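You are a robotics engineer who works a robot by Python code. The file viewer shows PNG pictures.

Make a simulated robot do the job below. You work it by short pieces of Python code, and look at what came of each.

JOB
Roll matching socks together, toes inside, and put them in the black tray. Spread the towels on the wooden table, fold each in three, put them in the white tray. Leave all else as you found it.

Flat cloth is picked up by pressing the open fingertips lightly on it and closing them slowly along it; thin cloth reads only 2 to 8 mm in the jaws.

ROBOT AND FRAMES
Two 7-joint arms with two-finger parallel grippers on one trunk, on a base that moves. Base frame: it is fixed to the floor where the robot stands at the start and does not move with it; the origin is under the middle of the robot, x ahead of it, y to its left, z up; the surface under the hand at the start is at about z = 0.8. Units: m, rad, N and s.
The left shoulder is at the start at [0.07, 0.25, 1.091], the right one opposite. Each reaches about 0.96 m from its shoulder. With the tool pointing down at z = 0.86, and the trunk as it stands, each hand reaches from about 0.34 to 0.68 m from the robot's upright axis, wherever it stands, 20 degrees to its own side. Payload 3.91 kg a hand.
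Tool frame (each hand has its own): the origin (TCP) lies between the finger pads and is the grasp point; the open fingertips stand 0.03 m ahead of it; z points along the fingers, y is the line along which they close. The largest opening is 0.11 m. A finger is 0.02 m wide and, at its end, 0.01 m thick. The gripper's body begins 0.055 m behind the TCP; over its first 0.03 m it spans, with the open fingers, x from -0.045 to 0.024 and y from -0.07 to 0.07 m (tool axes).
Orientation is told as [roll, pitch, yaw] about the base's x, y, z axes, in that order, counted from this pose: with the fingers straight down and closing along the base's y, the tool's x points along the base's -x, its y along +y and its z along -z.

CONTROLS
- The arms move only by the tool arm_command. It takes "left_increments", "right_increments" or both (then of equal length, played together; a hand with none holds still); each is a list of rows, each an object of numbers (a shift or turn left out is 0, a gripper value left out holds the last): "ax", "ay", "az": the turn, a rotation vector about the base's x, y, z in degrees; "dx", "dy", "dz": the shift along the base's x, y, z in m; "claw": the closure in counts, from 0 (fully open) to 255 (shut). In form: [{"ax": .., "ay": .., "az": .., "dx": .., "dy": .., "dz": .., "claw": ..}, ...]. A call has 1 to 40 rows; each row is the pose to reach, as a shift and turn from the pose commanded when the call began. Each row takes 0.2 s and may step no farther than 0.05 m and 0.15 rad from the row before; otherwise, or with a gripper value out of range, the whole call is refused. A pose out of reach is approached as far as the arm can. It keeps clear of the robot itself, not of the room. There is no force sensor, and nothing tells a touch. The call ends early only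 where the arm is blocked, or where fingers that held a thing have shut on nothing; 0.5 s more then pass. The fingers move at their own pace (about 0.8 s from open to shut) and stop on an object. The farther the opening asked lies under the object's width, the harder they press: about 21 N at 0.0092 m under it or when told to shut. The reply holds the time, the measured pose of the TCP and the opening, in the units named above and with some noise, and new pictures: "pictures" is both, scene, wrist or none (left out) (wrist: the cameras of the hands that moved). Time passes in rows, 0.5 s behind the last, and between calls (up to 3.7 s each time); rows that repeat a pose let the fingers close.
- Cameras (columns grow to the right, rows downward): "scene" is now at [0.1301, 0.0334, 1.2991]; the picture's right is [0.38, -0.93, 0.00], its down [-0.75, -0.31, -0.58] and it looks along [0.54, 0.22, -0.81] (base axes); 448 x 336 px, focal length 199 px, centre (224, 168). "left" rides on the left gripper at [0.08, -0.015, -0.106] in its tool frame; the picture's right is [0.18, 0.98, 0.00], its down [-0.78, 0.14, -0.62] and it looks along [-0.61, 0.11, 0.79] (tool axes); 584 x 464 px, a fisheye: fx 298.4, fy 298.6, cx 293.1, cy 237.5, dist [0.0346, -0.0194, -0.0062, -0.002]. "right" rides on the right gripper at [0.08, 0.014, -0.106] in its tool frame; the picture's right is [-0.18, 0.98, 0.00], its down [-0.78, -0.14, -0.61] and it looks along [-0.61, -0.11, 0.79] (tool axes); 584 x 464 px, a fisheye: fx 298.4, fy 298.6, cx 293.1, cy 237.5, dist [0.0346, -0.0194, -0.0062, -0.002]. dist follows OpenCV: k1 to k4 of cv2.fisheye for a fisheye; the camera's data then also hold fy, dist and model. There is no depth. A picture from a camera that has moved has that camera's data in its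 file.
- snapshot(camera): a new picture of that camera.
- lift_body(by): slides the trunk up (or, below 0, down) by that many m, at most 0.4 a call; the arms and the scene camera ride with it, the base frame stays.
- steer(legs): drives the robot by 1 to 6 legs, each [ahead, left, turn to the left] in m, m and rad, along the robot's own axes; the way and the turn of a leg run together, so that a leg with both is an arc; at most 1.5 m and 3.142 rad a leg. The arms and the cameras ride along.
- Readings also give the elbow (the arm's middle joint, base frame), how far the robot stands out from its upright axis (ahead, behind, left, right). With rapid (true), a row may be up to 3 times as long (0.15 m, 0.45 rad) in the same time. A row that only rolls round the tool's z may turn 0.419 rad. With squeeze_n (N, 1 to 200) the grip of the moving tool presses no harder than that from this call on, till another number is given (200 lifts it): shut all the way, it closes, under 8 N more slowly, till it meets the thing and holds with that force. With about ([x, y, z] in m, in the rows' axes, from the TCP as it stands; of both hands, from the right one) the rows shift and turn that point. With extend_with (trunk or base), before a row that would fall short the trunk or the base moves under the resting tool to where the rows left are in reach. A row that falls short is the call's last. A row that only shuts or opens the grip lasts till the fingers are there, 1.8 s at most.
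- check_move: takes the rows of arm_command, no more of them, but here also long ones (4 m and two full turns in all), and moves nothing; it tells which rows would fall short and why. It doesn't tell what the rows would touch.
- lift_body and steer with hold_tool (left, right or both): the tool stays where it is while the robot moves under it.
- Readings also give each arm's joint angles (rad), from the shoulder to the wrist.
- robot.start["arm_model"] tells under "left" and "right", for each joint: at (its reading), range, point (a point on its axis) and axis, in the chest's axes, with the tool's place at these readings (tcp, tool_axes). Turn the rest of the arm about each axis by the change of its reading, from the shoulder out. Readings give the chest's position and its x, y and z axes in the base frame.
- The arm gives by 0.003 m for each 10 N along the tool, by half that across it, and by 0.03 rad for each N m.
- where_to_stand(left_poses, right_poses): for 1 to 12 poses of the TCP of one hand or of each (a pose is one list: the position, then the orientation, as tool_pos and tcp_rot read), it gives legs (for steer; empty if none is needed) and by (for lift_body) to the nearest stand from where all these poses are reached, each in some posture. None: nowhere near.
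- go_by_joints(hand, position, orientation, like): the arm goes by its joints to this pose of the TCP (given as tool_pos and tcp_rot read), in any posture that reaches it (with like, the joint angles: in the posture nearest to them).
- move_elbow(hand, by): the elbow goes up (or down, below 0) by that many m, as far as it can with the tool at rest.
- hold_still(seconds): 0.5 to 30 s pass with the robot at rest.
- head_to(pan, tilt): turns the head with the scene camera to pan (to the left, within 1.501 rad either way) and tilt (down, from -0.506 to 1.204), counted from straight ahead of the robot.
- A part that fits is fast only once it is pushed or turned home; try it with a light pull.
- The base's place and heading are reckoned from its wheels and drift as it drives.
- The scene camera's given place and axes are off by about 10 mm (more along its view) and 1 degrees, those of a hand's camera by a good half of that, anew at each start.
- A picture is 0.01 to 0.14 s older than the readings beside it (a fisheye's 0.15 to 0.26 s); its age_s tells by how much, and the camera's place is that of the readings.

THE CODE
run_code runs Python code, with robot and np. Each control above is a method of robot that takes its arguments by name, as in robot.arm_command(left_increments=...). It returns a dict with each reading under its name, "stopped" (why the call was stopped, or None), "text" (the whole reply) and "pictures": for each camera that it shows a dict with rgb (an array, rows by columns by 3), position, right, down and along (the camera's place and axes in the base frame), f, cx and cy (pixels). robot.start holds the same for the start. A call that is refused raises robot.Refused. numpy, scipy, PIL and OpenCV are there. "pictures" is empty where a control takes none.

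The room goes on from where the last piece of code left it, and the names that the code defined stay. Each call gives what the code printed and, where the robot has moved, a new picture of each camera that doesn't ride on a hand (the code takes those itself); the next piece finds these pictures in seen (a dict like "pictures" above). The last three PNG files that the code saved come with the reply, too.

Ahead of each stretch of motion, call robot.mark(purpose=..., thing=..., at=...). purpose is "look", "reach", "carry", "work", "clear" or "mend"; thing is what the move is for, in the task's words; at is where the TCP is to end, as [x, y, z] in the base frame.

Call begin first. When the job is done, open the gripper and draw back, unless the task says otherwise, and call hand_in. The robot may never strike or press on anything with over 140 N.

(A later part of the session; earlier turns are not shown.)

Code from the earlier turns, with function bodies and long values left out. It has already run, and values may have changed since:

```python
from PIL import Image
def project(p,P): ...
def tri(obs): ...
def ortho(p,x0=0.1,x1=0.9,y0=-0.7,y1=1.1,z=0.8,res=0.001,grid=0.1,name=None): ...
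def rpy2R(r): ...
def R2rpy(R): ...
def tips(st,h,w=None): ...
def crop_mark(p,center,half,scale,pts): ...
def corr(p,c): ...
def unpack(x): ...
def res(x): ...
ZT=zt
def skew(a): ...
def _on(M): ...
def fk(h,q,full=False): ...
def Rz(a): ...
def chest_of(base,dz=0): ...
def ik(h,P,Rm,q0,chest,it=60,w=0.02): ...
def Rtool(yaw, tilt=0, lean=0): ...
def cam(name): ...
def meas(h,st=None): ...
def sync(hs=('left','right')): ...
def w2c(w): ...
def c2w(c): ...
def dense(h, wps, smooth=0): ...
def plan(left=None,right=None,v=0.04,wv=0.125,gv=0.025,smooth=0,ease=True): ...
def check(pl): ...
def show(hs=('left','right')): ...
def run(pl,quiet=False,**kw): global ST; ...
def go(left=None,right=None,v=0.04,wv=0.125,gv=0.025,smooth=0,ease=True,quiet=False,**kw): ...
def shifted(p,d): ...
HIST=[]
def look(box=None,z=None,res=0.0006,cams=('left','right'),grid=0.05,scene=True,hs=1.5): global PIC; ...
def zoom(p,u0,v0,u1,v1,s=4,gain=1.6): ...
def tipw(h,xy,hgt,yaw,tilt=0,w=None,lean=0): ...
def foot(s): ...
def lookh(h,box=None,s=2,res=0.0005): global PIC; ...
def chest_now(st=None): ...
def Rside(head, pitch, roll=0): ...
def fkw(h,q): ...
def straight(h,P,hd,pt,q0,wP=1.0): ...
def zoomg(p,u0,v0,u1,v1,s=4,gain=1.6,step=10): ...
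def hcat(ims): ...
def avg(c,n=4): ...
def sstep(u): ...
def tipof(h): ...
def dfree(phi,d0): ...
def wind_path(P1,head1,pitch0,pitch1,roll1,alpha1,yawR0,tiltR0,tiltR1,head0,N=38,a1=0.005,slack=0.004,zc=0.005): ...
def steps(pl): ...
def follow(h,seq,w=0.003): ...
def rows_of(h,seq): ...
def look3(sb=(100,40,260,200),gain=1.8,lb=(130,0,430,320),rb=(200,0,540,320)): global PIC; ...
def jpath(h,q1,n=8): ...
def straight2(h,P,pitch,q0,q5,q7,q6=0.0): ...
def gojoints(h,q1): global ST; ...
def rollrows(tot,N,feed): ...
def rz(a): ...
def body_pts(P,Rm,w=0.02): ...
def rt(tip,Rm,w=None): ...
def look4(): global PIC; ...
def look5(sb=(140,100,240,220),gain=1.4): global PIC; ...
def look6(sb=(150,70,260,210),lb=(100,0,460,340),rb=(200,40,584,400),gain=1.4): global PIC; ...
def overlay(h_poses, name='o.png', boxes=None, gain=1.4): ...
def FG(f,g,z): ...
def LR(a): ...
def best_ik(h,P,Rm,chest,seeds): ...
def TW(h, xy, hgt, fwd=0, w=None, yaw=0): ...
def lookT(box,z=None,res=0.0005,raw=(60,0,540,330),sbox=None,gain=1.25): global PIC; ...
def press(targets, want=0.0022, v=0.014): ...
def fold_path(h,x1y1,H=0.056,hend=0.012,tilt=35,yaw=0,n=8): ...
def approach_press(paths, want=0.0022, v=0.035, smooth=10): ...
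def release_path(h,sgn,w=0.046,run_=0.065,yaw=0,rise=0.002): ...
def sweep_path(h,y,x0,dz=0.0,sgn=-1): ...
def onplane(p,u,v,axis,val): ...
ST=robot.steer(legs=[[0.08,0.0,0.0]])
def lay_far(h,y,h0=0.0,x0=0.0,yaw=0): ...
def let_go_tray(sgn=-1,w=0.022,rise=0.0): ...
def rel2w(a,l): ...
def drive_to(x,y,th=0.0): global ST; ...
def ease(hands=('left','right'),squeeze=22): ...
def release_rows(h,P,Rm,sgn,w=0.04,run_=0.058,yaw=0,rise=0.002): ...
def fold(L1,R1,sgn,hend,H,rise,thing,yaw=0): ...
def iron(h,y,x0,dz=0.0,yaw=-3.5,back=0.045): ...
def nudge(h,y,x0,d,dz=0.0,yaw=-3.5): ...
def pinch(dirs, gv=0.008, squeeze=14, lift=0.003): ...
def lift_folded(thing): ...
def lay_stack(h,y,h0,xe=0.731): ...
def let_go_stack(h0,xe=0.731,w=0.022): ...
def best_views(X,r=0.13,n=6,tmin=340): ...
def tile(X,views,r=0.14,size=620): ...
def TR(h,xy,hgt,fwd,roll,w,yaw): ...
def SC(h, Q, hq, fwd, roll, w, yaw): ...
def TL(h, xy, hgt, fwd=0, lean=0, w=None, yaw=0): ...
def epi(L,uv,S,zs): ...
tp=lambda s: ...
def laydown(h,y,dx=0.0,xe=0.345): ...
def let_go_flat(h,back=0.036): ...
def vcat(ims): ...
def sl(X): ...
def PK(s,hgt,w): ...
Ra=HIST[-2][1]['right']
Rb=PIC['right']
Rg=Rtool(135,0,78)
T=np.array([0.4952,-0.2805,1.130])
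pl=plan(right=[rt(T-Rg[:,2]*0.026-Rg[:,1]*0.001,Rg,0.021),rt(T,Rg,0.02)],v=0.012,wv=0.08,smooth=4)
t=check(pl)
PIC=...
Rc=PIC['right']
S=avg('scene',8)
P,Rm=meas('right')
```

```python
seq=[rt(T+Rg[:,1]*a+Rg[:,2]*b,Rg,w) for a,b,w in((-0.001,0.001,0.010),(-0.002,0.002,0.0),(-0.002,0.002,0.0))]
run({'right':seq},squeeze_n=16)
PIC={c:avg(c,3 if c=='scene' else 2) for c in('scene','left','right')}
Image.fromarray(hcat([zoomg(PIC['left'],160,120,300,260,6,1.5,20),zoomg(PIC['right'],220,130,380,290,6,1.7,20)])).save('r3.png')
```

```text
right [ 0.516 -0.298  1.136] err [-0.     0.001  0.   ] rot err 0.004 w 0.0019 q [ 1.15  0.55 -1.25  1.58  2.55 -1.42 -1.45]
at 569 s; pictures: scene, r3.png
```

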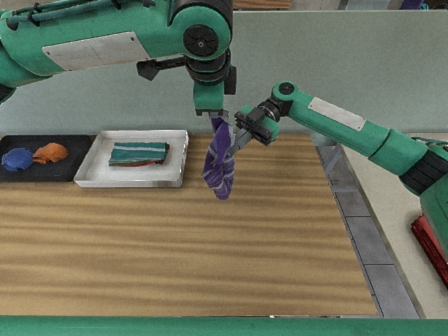

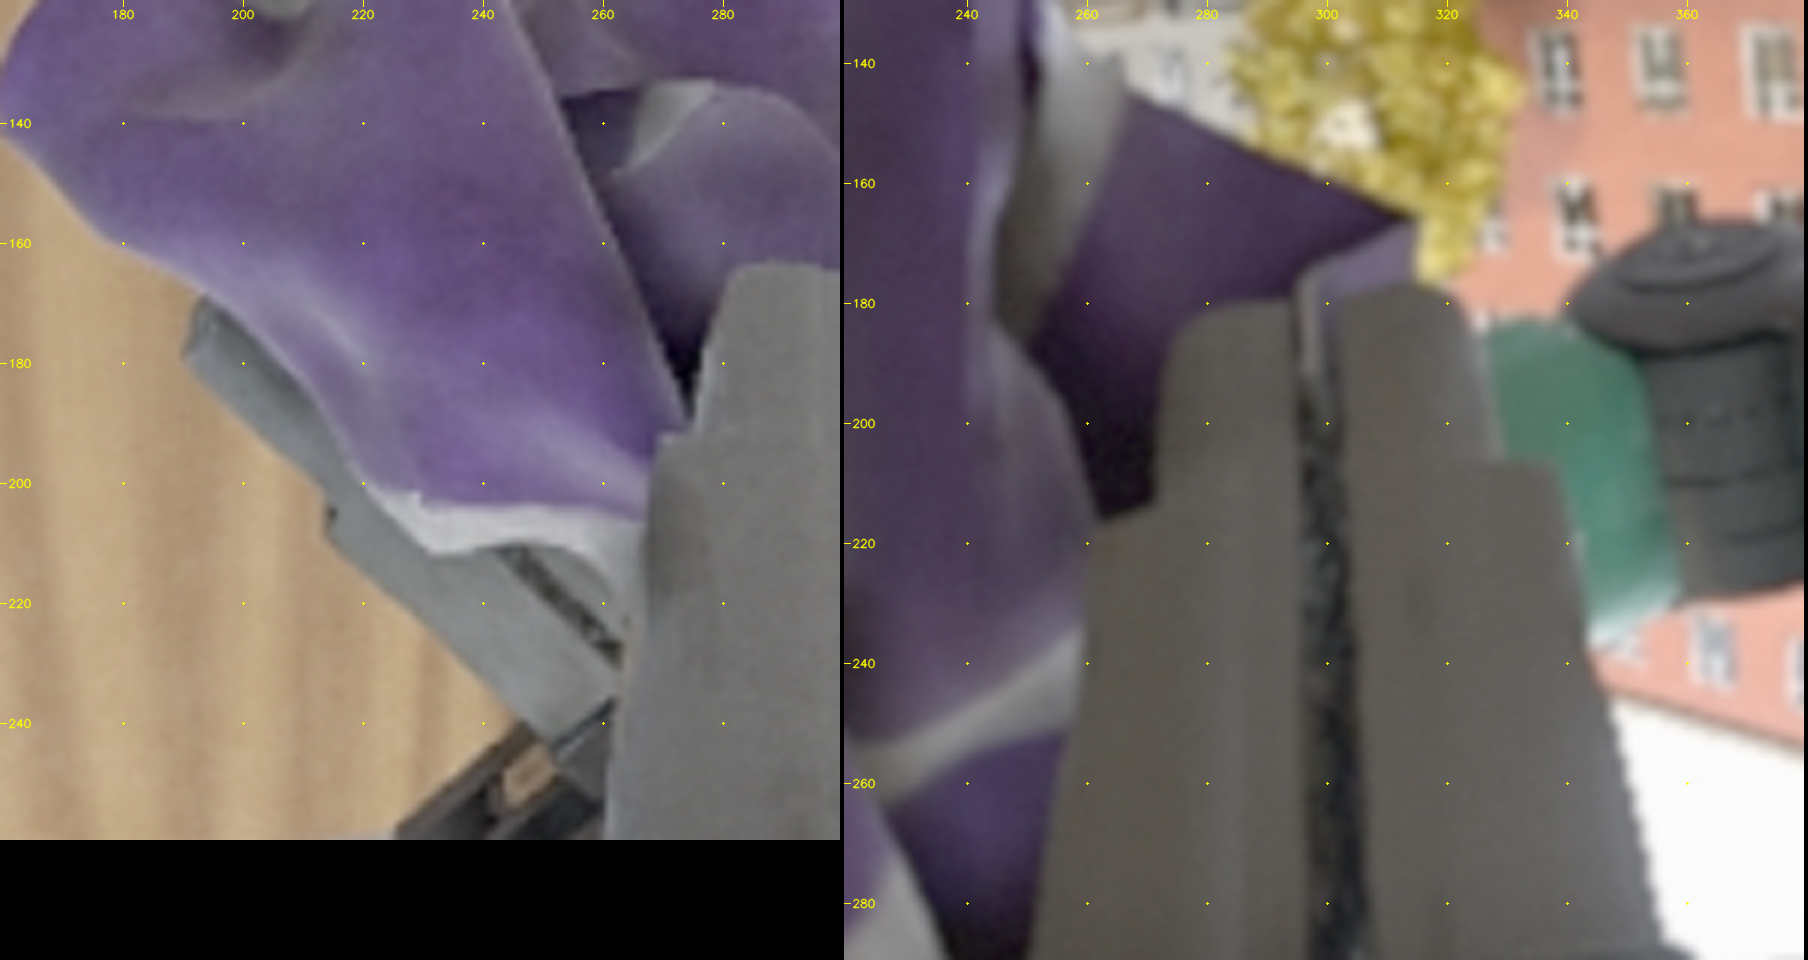

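```python
robot.mark(purpose='work',thing='purple towel: draw the hem out between the hands',at=[0.545,-0.40,1.23])
run({'left':[TW('left',(0.542,-0.248),0.417,22,0.0)]},squeeze_n=3)
Wl=[TW('left',(0.55,-0.24),0.412,20,0.0),TW('left',(0.56,-0.228),0.408,18,0.0),TW('left',(0.565,-0.21),0.405,18,0.0)]
Wr=[rt((0.52,-0.315,1.16),Rtool(114,-4,56),0.0),rt((0.548,-0.335,1.197),Rtool(96,-12,34),0.0),TL('right',(0.558,-0.372),0.407,17,18,0.0)]
pl=plan(left=Wl,right=Wr,v=0.012,wv=0.11,smooth=6); t=check(pl); print(t[:400],len(pl['left']))
print([round(float(np.linalg.norm(tp(a)-tp(b))),3) for a,b in zip(pl['left'],pl['right'])])
if 'every row is in reach' in t:
    run(pl)
    PIC={c:avg(c,2) for c in('scene','left','right')}; HIST.append((ST,PIC))
    Image.fromarray(zoomg(PIC['scene'],170,80,300,210,8,1.5,10)).save('s.png')
    Image.fromarray(hcat([zoomg(PIC[c],160,60,460,310,3,1.5,20) for c in('left','right')])).save('h.png')
```

```text
left [ 0.531 -0.246  1.245] err [ 0.     0.002 -0.   ] rot err 0.000 w 0.0036 q [ 1.73  0.42 -1.38  2.02  1.42 -1.75 -0.  ]
every row is in reach 14
[0.102, 0.098, 0.096, 0.095, 0.095, 0.096, 0.096, 0.098, 0.101, 0.106, 0.118, 0.135, 0.153, 0.162]
left [ 0.556 -0.209  1.234] err [0.    0.001 0.   ] rot err 0.002 w 0.0025 q [ 1.69  0.51 -1.37  1.98  1.45 -1.73 -0.13]
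right [ 0.549 -0.381  1.234] err [-0.     0.001  0.001] rot err 0.003 w 0.0019 q [ 1.83  0.77 -1.55  2.08  1.62 -1.28 -0.26]
at 577 s; pictures: scene, s.png, h.png
```

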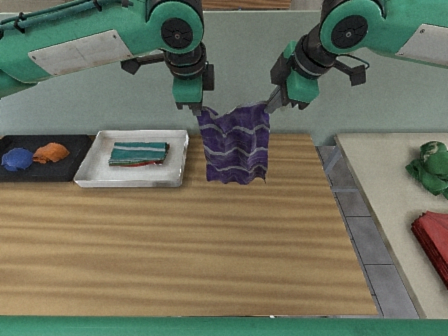

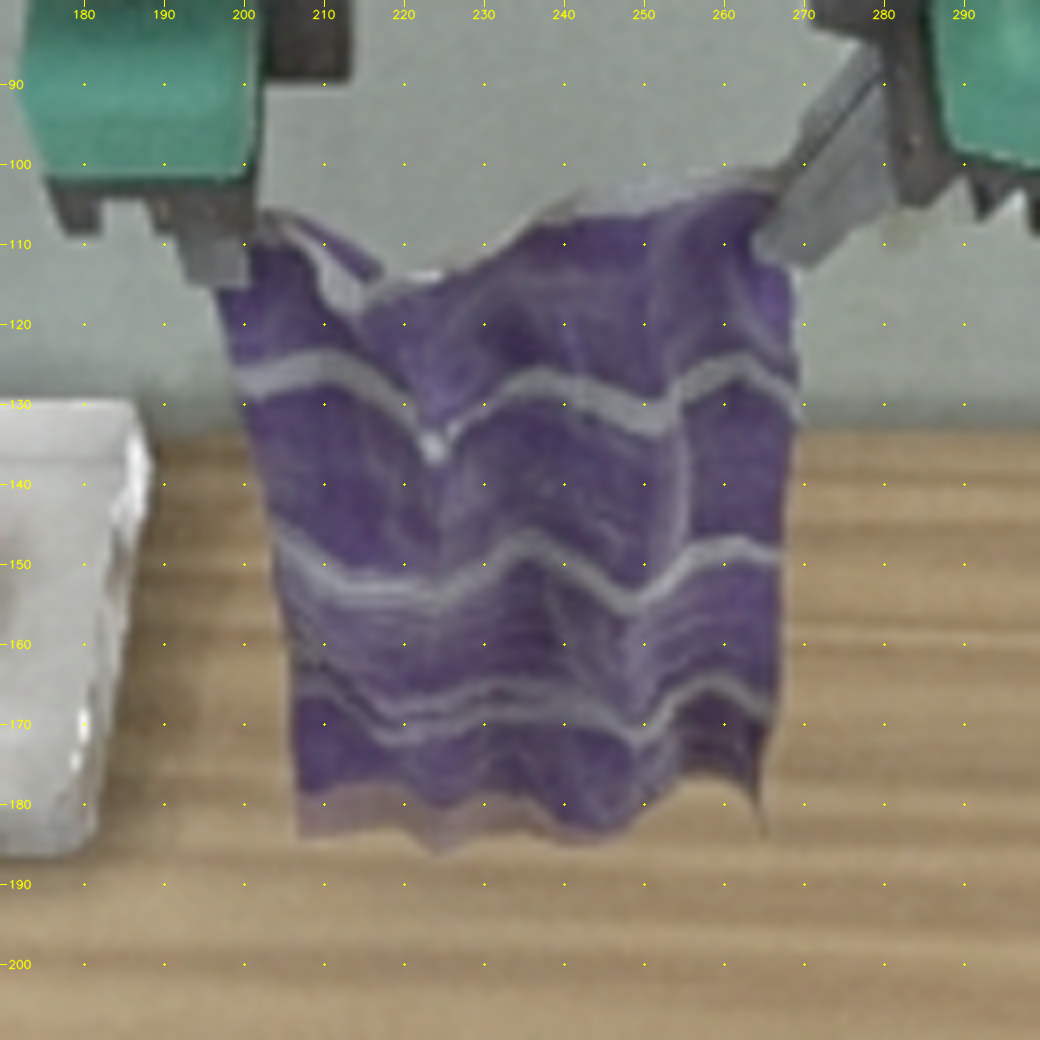

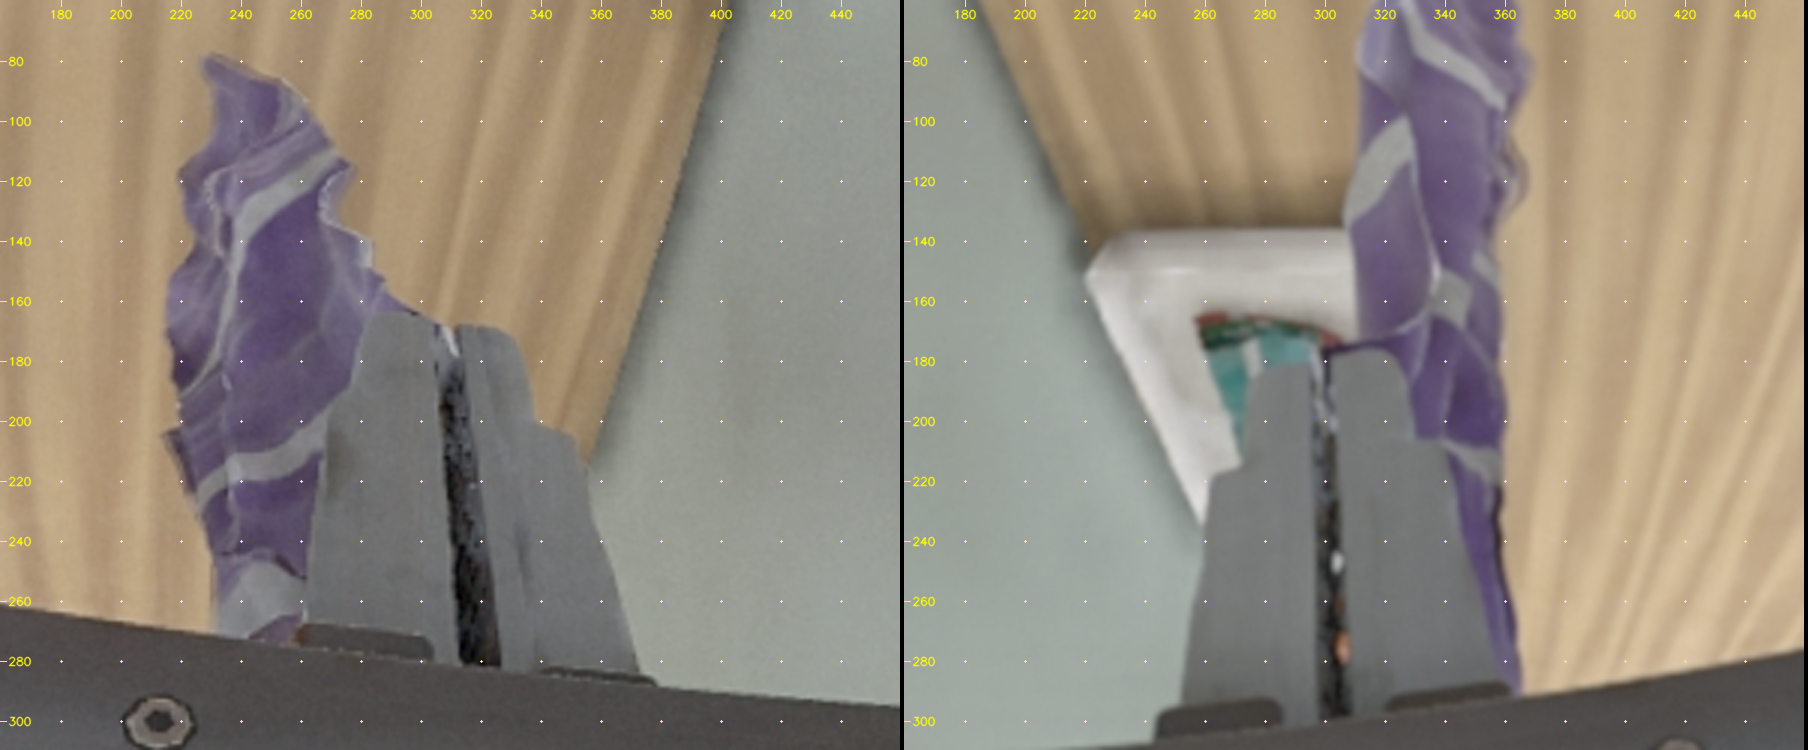

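```python
Wl=[TW('left',(0.62,-0.18),0.40,21,0.0),TW('left',(0.70,-0.165),0.39,23,0.0)]
Wr=[TL('right',(0.612,-0.382),0.40,20,6,0.0),TW('right',(0.692,-0.384),0.39,23,0.0)]
pl=plan(left=Wl,right=Wr,v=0.025,smooth=6); t=check(pl); print(t[:300])
if 'every row is in reach' in t:
    robot.mark(purpose='work',thing='purple towel: spread it on the table',at=[0.334,-0.385,0.84])
    run(pl,squeeze_n=10)
    PIC={c:avg(c,1) for c in('scene','left','right')}; HIST.append((ST,PIC))
    Image.fromarray(zoomg(PIC['scene'],160,60,300,190,8,1.5,10)).save('s.png')
    Image.fromarray(hcat([zoomg(PIC[c],160,40,460,310,3,1.5,20) for c in('left','right')])).save('h.png')
```

```text
every row is in reach
left [ 0.688 -0.164  1.218] err [-0.     0.001 -0.   ] rot err 0.003 w 0.0023 q [ 1.66  0.53 -1.42  1.68  1.3  -1.58 -0.45]
right [ 0.68  -0.383  1.216] err [-0.     0.002  0.   ] rot err 0.000 w 0.0019 q [ 1.85  0.53 -1.68  1.7   1.44 -1.41 -0.38]
at 580 s; pictures: scene, s.png, h.png
```

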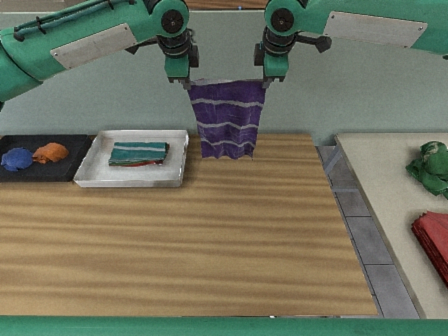

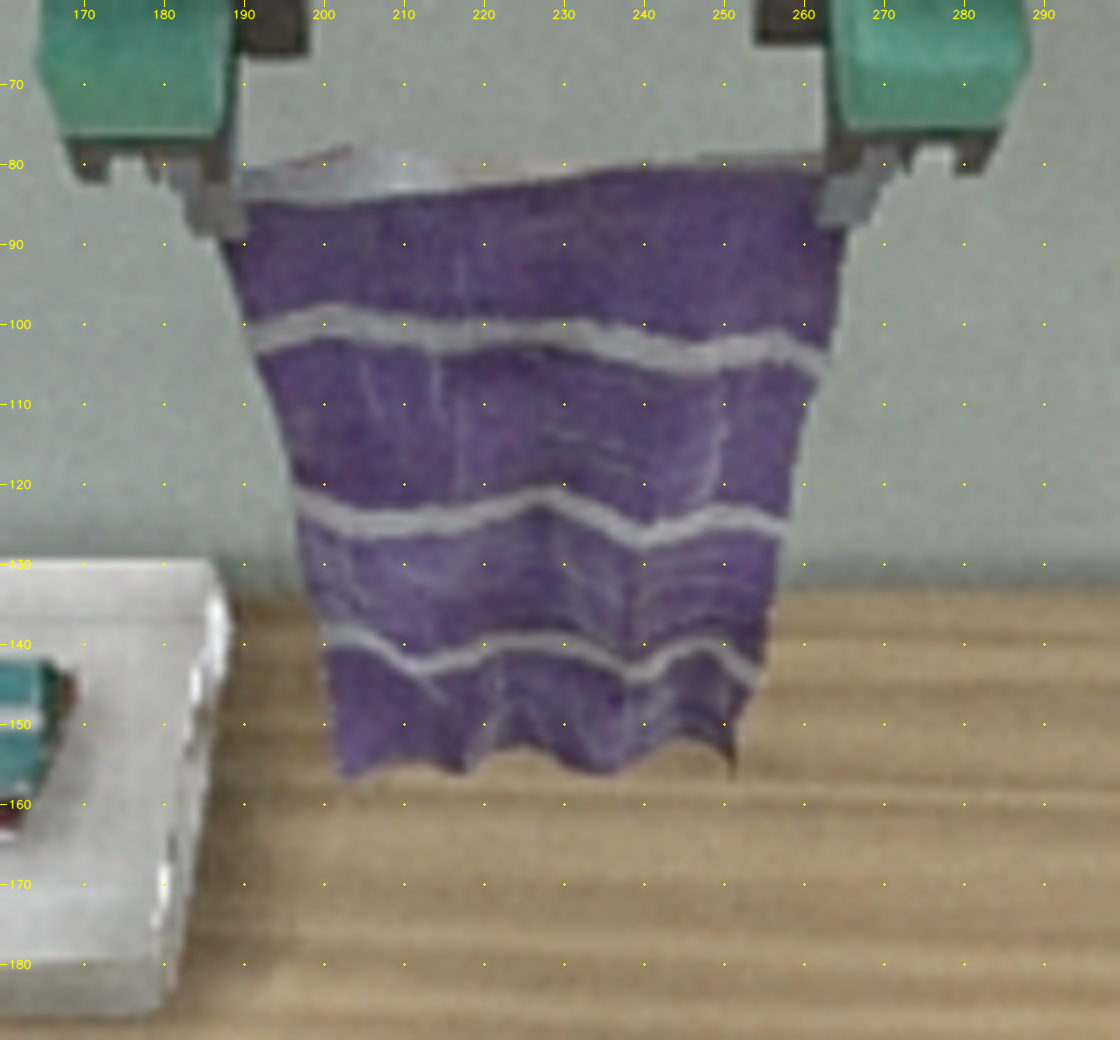

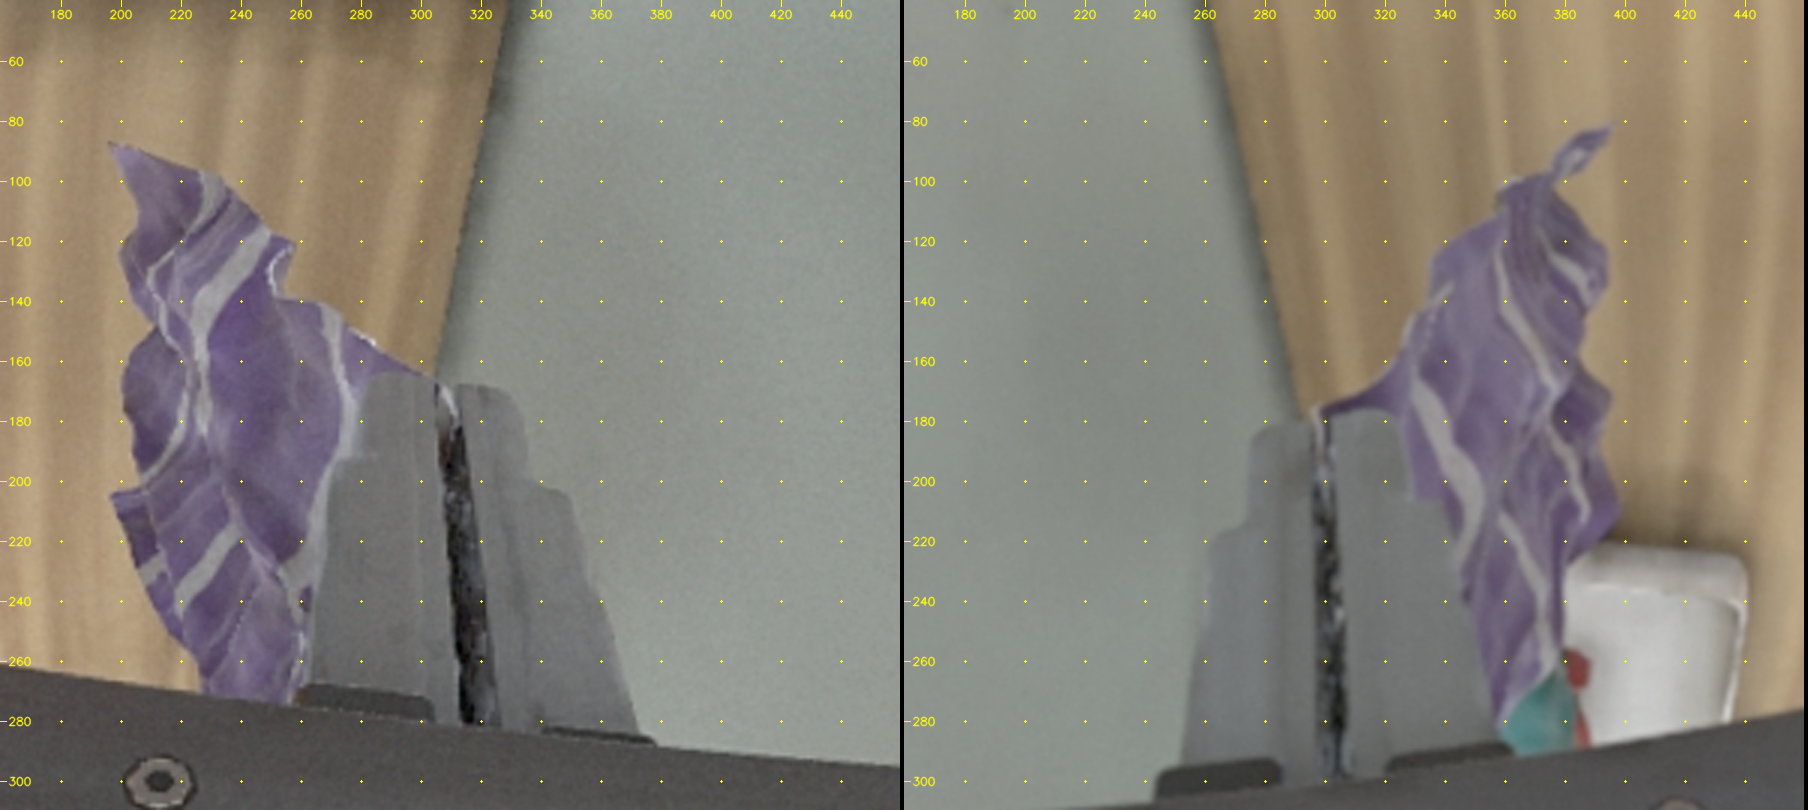

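```python
Wl=laydown('left',-0.165,0.018); Wr=laydown('right',-0.384,0.002)
Wl[-1]=TW('left',(0.363,-0.165),0.018,34,0.0)
pl=plan(left=Wl,right=Wr,v=0.03,smooth=10); t=check(pl); print(t[:500],len(pl['left']))
if 'every row is in reach' in t:
    run(pl)
    lookT((0.27,0.77,-0.44,-0.11),res=0.00055,raw=(160,60,560,330))
    Image.fromarray(zoomg(PIC['scene'],150,140,310,290,7,1.5,10)).save('s.png')
```

```text
every row is in reach 22
left [ 0.346 -0.164  0.843] err [-0.001  0.001  0.   ] rot err 0.003 w 0.0023 q [ 0.87  0.6  -2.    2.3   0.02 -1.63  0.35]
right [ 0.33  -0.383  0.836] err [-0.     0.001  0.001] rot err 0.002 w 0.0019 q [ 1.05  0.45 -2.25  2.29  0.1  -1.67  0.62]
at 586 s; pictures: scene, h.png, o.png, s.png
```

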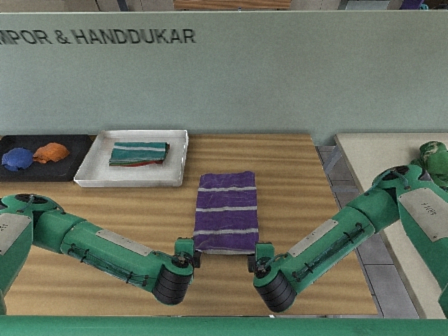

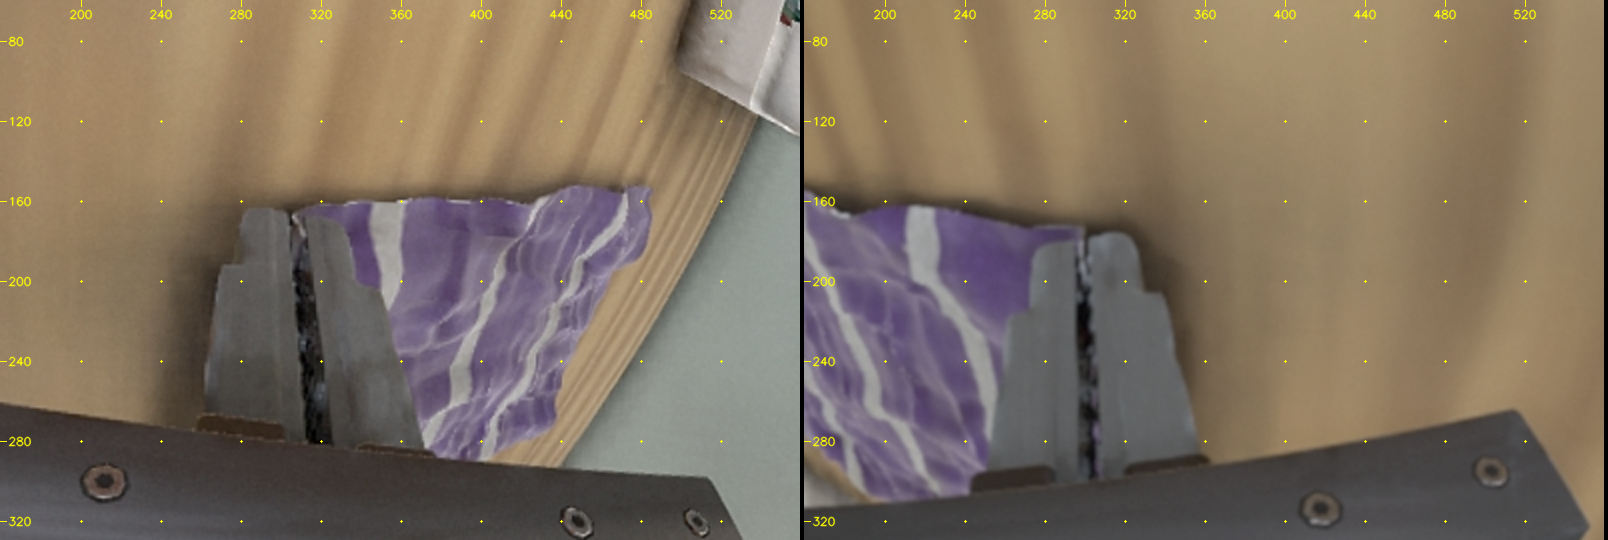

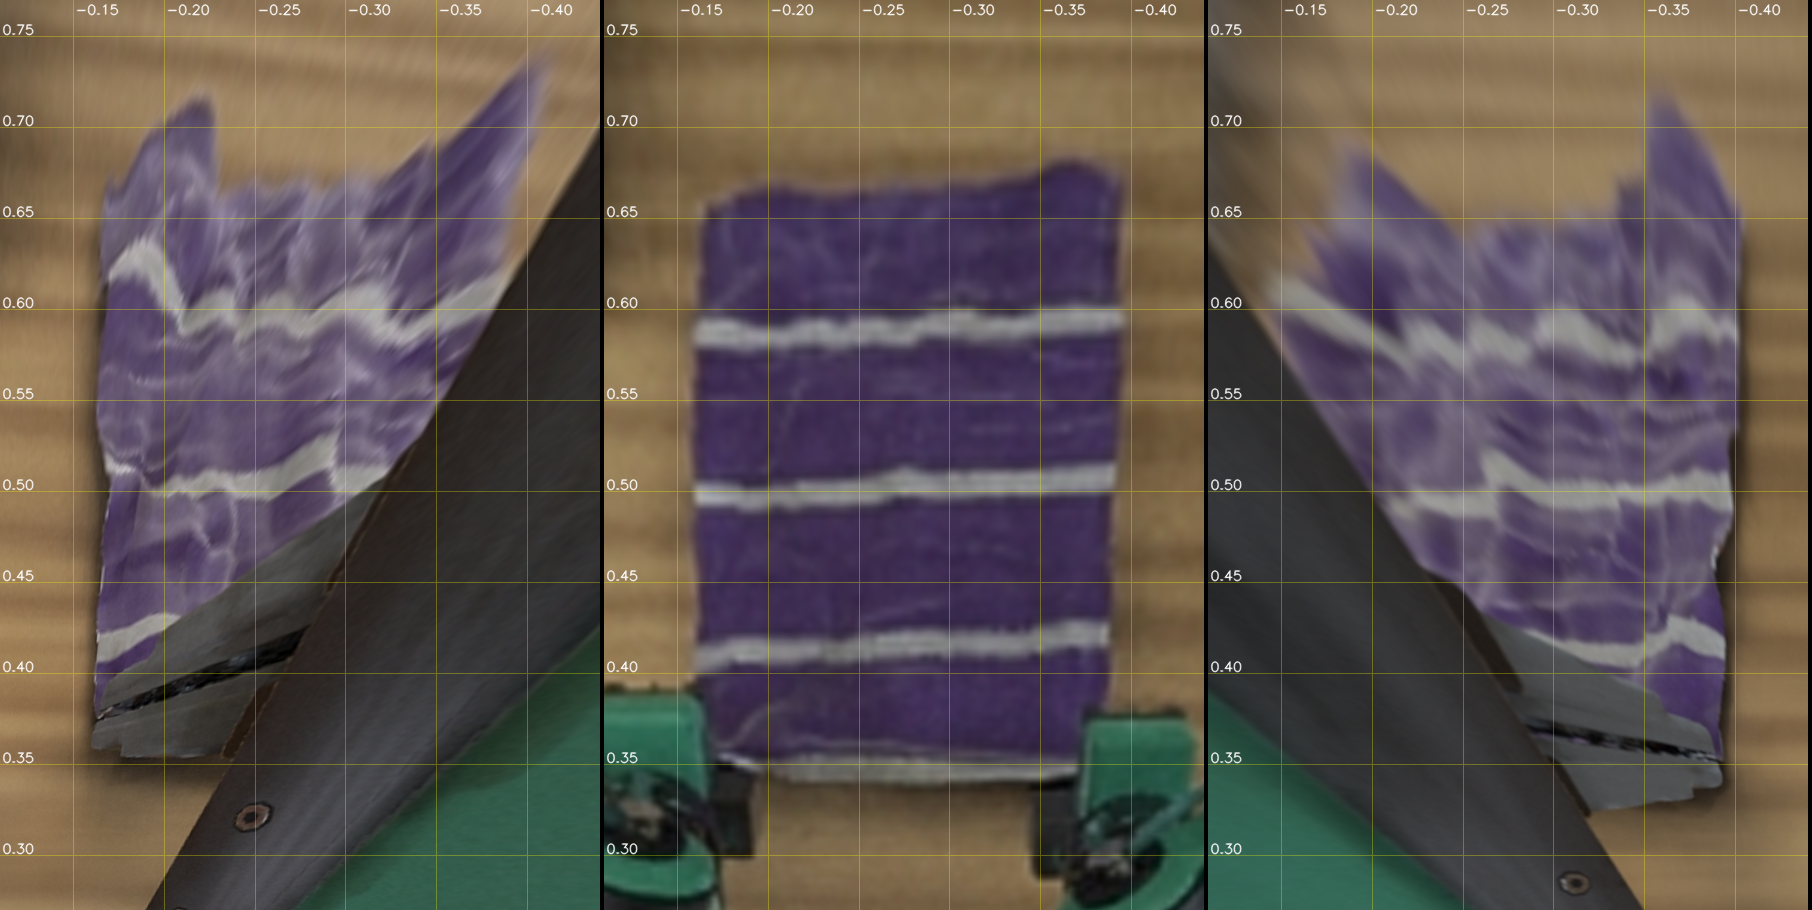

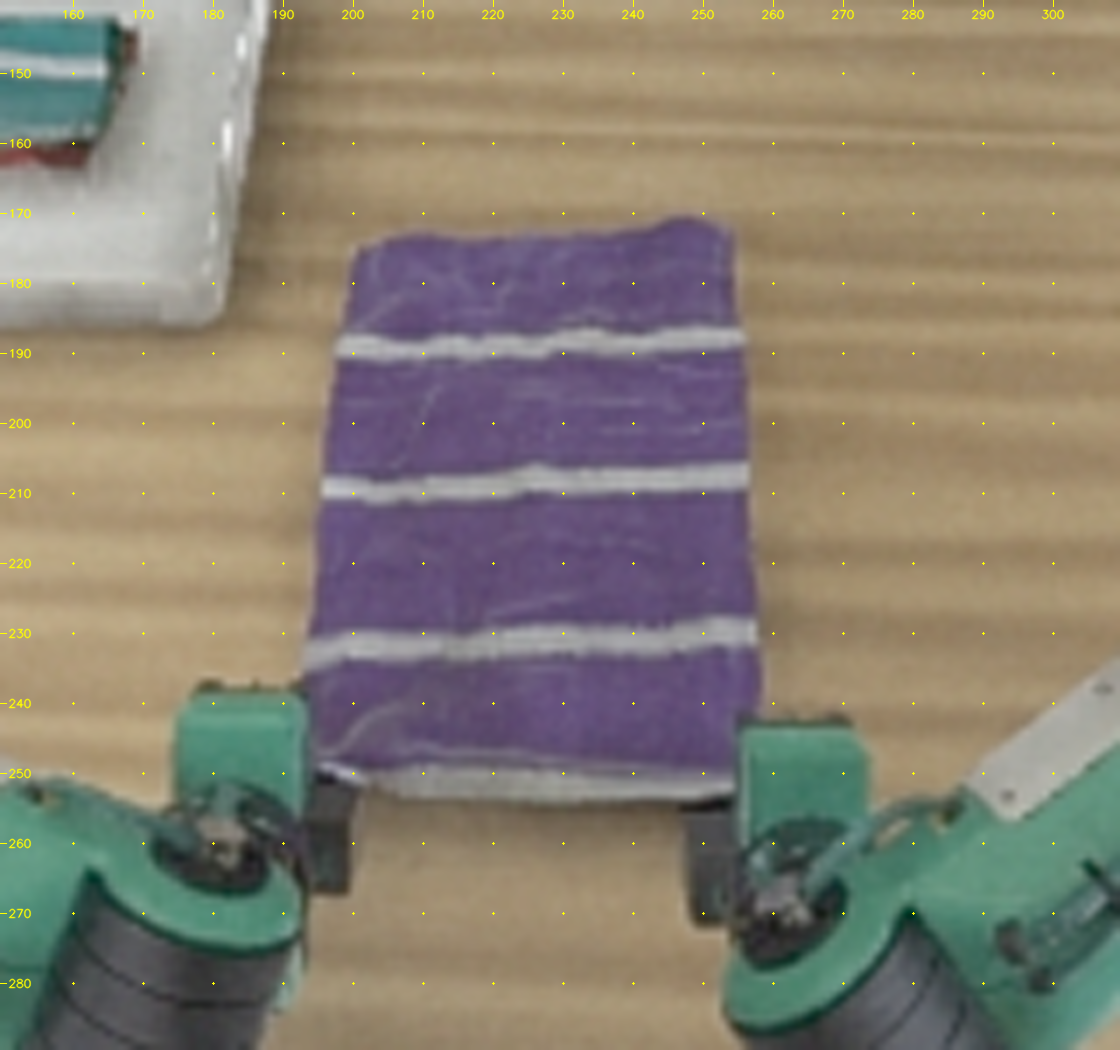

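```python
pl={'left':let_go_flat('left',0.048),'right':let_go_flat('right',0.036)}; t=check(pl); print(t[:300])
if 'every row is in reach' in t:
    robot.mark(purpose='clear',thing='purple towel',at=[0.345,-0.384,0.886])
    run(pl)
    lookT((0.27,0.77,-0.44,-0.11),res=0.00055)
    Image.fromarray(hcat([zoomg(PIC['left'],240,80,570,330,3,1.4,40),zoomg(PIC['right'],20,80,350,330,3,1.4,40)])).save('h.png')
```

```text
every row is in reach
left [ 0.348 -0.164  0.888] err [0.    0.002 0.   ] rot err 0.006 w 0.0437 q [ 1.02  0.66 -1.75  2.3   0.85 -1.5   0.13]
right [ 0.343 -0.383  0.886] err [-0.001  0.001  0.   ] rot err 0.004 w 0.0439 q [ 1.25  0.57 -2.01  2.3   0.89 -1.34  0.31]
at 588 s; pictures: scene, o.png, h.png
```

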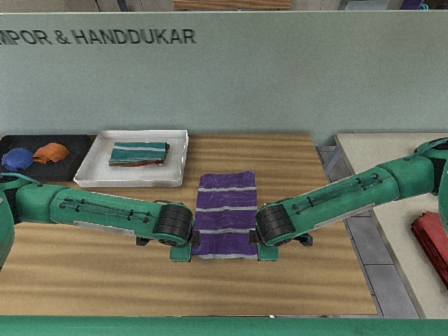

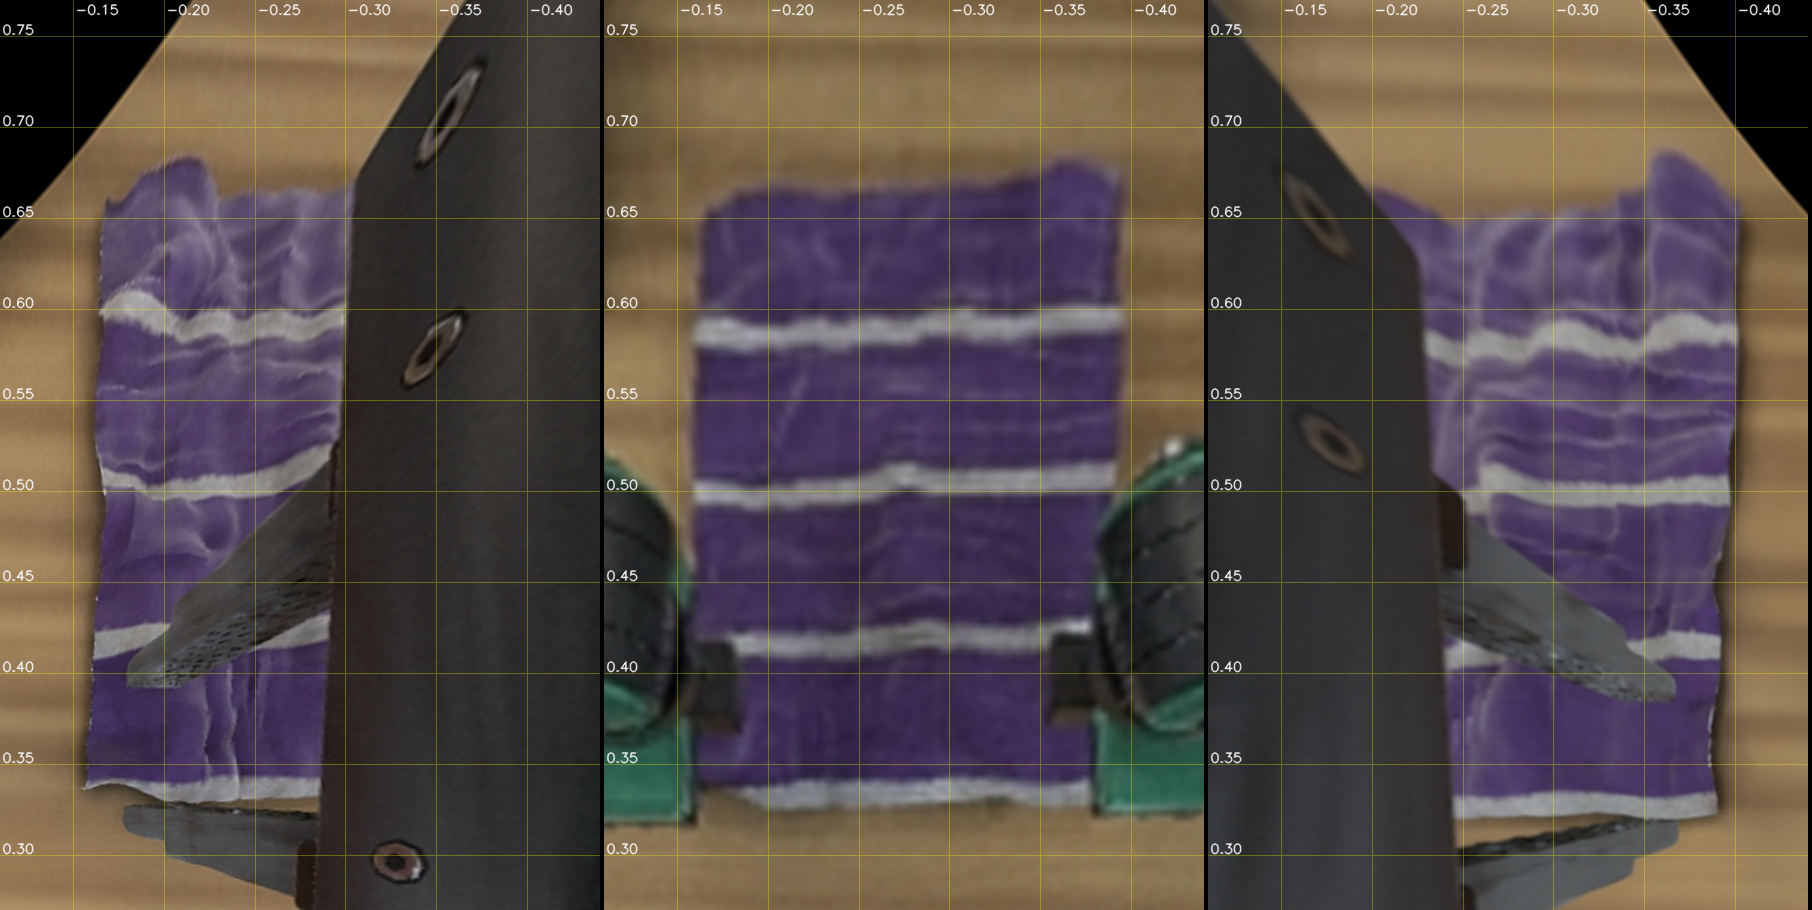

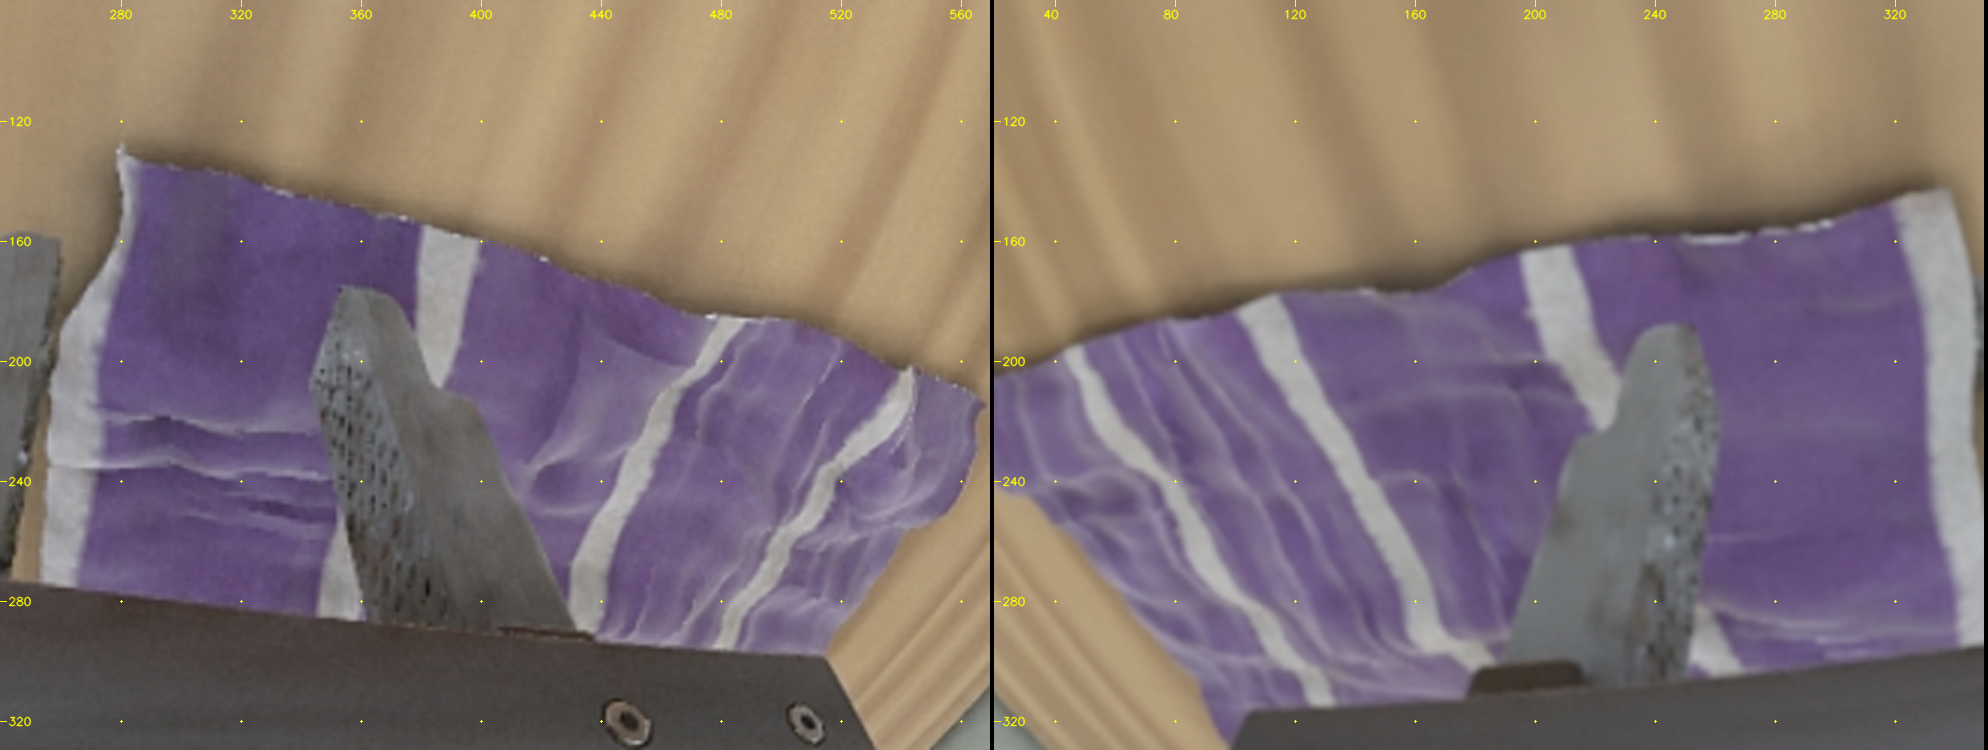

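```python
S=avg('scene',8)
o=ortho(S,0.27,0.77,-0.44,-0.11,z=ZT+0.002,res=0.001,grid=0).astype(float)
m=(o[...,0]-o[...,2])<18   # not wood
for x in(0.36,0.44,0.48,0.54,0.58,0.62,0.645):
    r=int((0.77-x)/0.001); ys=np.where(m[r])[0]; c=165
    a=c
    while a>0 and m[r,a]: a-=1
    b_=c
    while b_<329 and m[r,b_]: b_+=1
    print('x',x,'y %.3f %.3f width %.3f'%(-0.11-a*0.001,-0.11-b_*0.001,(b_-a-1)*0.001))
for y in(-0.2,-0.24,-0.28,-0.32,-0.36):
    c=int((-0.11-y)/0.001); a=b_=270
    while a>0 and m[a,c]: a-=1
    while b_<499 and m[b_,c]: b_+=1
    print('y',y,'x %.3f %.3f len %.3f'%(0.77-a*0.001,0.77-b_*0.001,(b_-a-1)*0.001))
print(len(HIST)); print([(i,h[0]['time']) for i,h in enumerate(HIST) if 340<h[0]['time']<460])
```

```text
x 0.36 y -0.110 -0.439 width 0.328
x 0.44 y -0.110 -0.439 width 0.328
x 0.48 y -0.157 -0.439 width 0.281
x 0.54 y -0.158 -0.394 width 0.235
x 0.58 y -0.160 -0.396 width 0.235
x 0.62 y -0.162 -0.393 width 0.230
x 0.645 y -0.164 -0.394 width 0.229
y -0.2 x 0.667 0.324 len 0.342
y -0.24 x 0.665 0.326 len 0.338
y -0.28 x 0.667 0.326 len 0.340
y -0.32 x 0.669 0.329 len 0.339
y -0.36 x 0.681 0.326 len 0.354
136
[(78, 340.7), (79, 343.8), (80, 346.6), (81, 350.1), (82, 355.0), (83, 357.7), (84, 362.0), (85, 364.5), (86, 366.6), (87, 371.5), (88, 375.8), (89, 379.7), (90, 385.2), (91, 387.7), (92, 394.2), (93, 397.6), (94, 403.9), (95, 405.2), (96, 408.0), (97, 412.4), (98, 417.8), (99, 421.0), (100, 421.6), (101, 427.2), (102, 430.7), (103, 433.5), (104, 442.5), (105, 447.8), (106, 452.6), (107, 456.9)]
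at 588 s; pictures: none, as the robot has not moved
```

```python
ims=[ortho(HIST[i][1]['scene'],0.15,0.62,-0.38,0.0,z=ZT,res=0.0008,grid=0.05) for i in(95,96,97) if 'scene' in HIST[i][1]]
ims.append(ortho(S,0.26,0.73,-0.47,-0.09,z=ZT,res=0.0008,grid=0.05))
Image.fromarray(hcat(ims)).save('o2.png')
```

```text
at 588 s; pictures: o2.png
```

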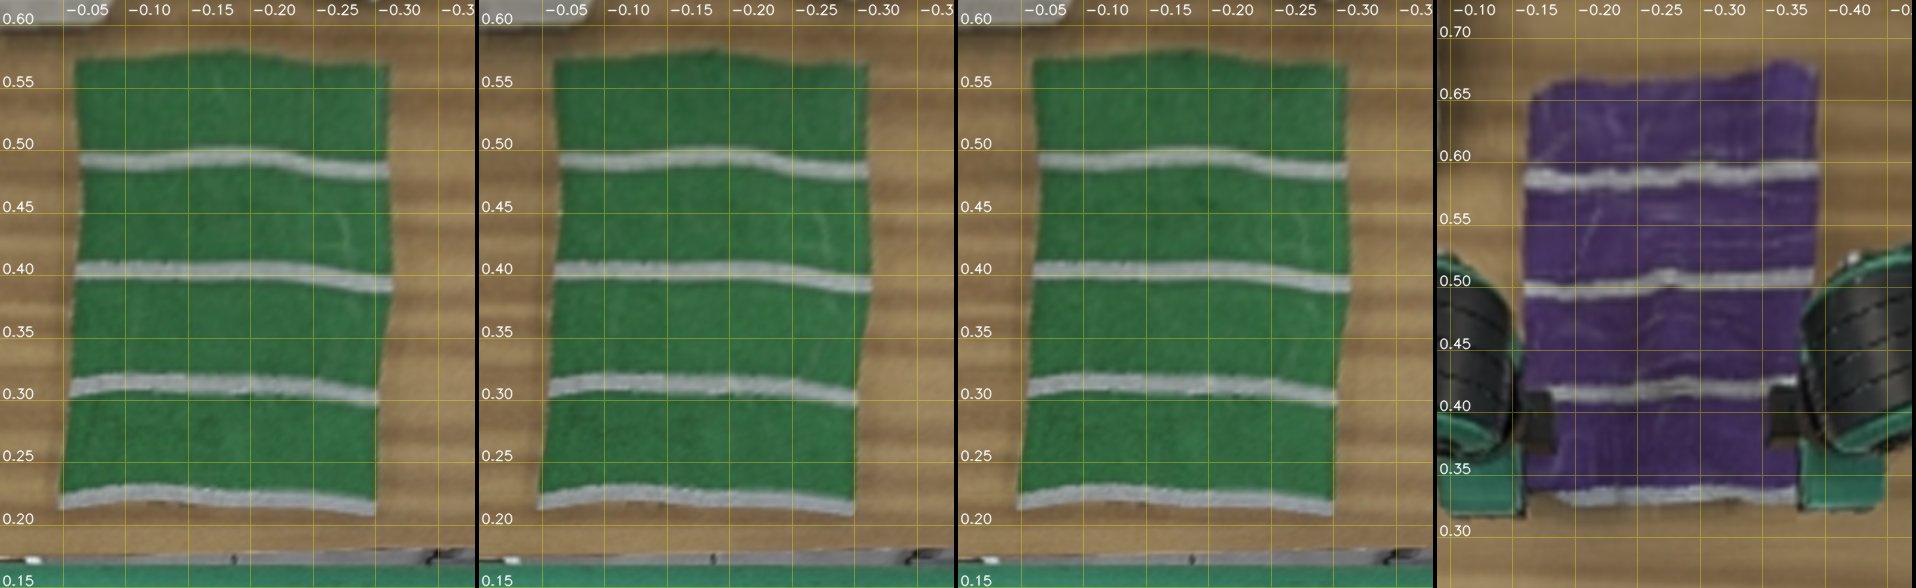

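```python
w=0.045; yw=0
robot.mark(purpose='reach',thing='purple towel: near corners',at=[0.35,-0.366,0.829])
approach_press({'left':[TW('left',(0.331+0.006+w/2,-0.186),-0.003,0,w,yw)],'right':[TW('right',(0.321+0.006+w/2,-0.366),-0.0002,0,w,yw)]},v=0.025,smooth=0)
dv=np.array([1.,0,0])
ok=pinch({'left':dv,'right':dv},squeeze=13); print(ok)
if ok: fold((0.501,-0.191),(0.492,-0.372),1,0.012,0.054,0.002,'purple towel: fold the near third over',yaw=yw)
lookT((0.36,0.74,-0.45,-0.12))
```

```text
press {'left': 0.0023, 'right': 0.0029} {'left': 0.8298, 'right': 0.8314}
left [ 0.378 -0.185  0.833] err [-0.001  0.001  0.   ] rot err 0.006 w 0.0021 q [ 0.97  0.59 -1.75  2.09  0.87 -1.4   0.03]
right [ 0.369 -0.364  0.835] err [0.    0.002 0.001] rot err 0.006 w 0.0021 q [ 1.2   0.51 -2.02  2.11  0.93 -1.25  0.22]
True
left [ 0.56  -0.19   0.851] err [0.    0.001 0.   ] rot err 0.004 w 0.0401 q [ 1.1   0.32 -1.56  1.19  1.67 -1.67 -0.7 ]
right [ 0.55  -0.371  0.849] err [-0.001  0.001  0.001] rot err 0.004 w 0.0399 q [ 1.23  0.34 -1.8   1.24  1.86 -1.52 -0.7 ]
at 596 s; pictures: scene, h.png, o.png
```

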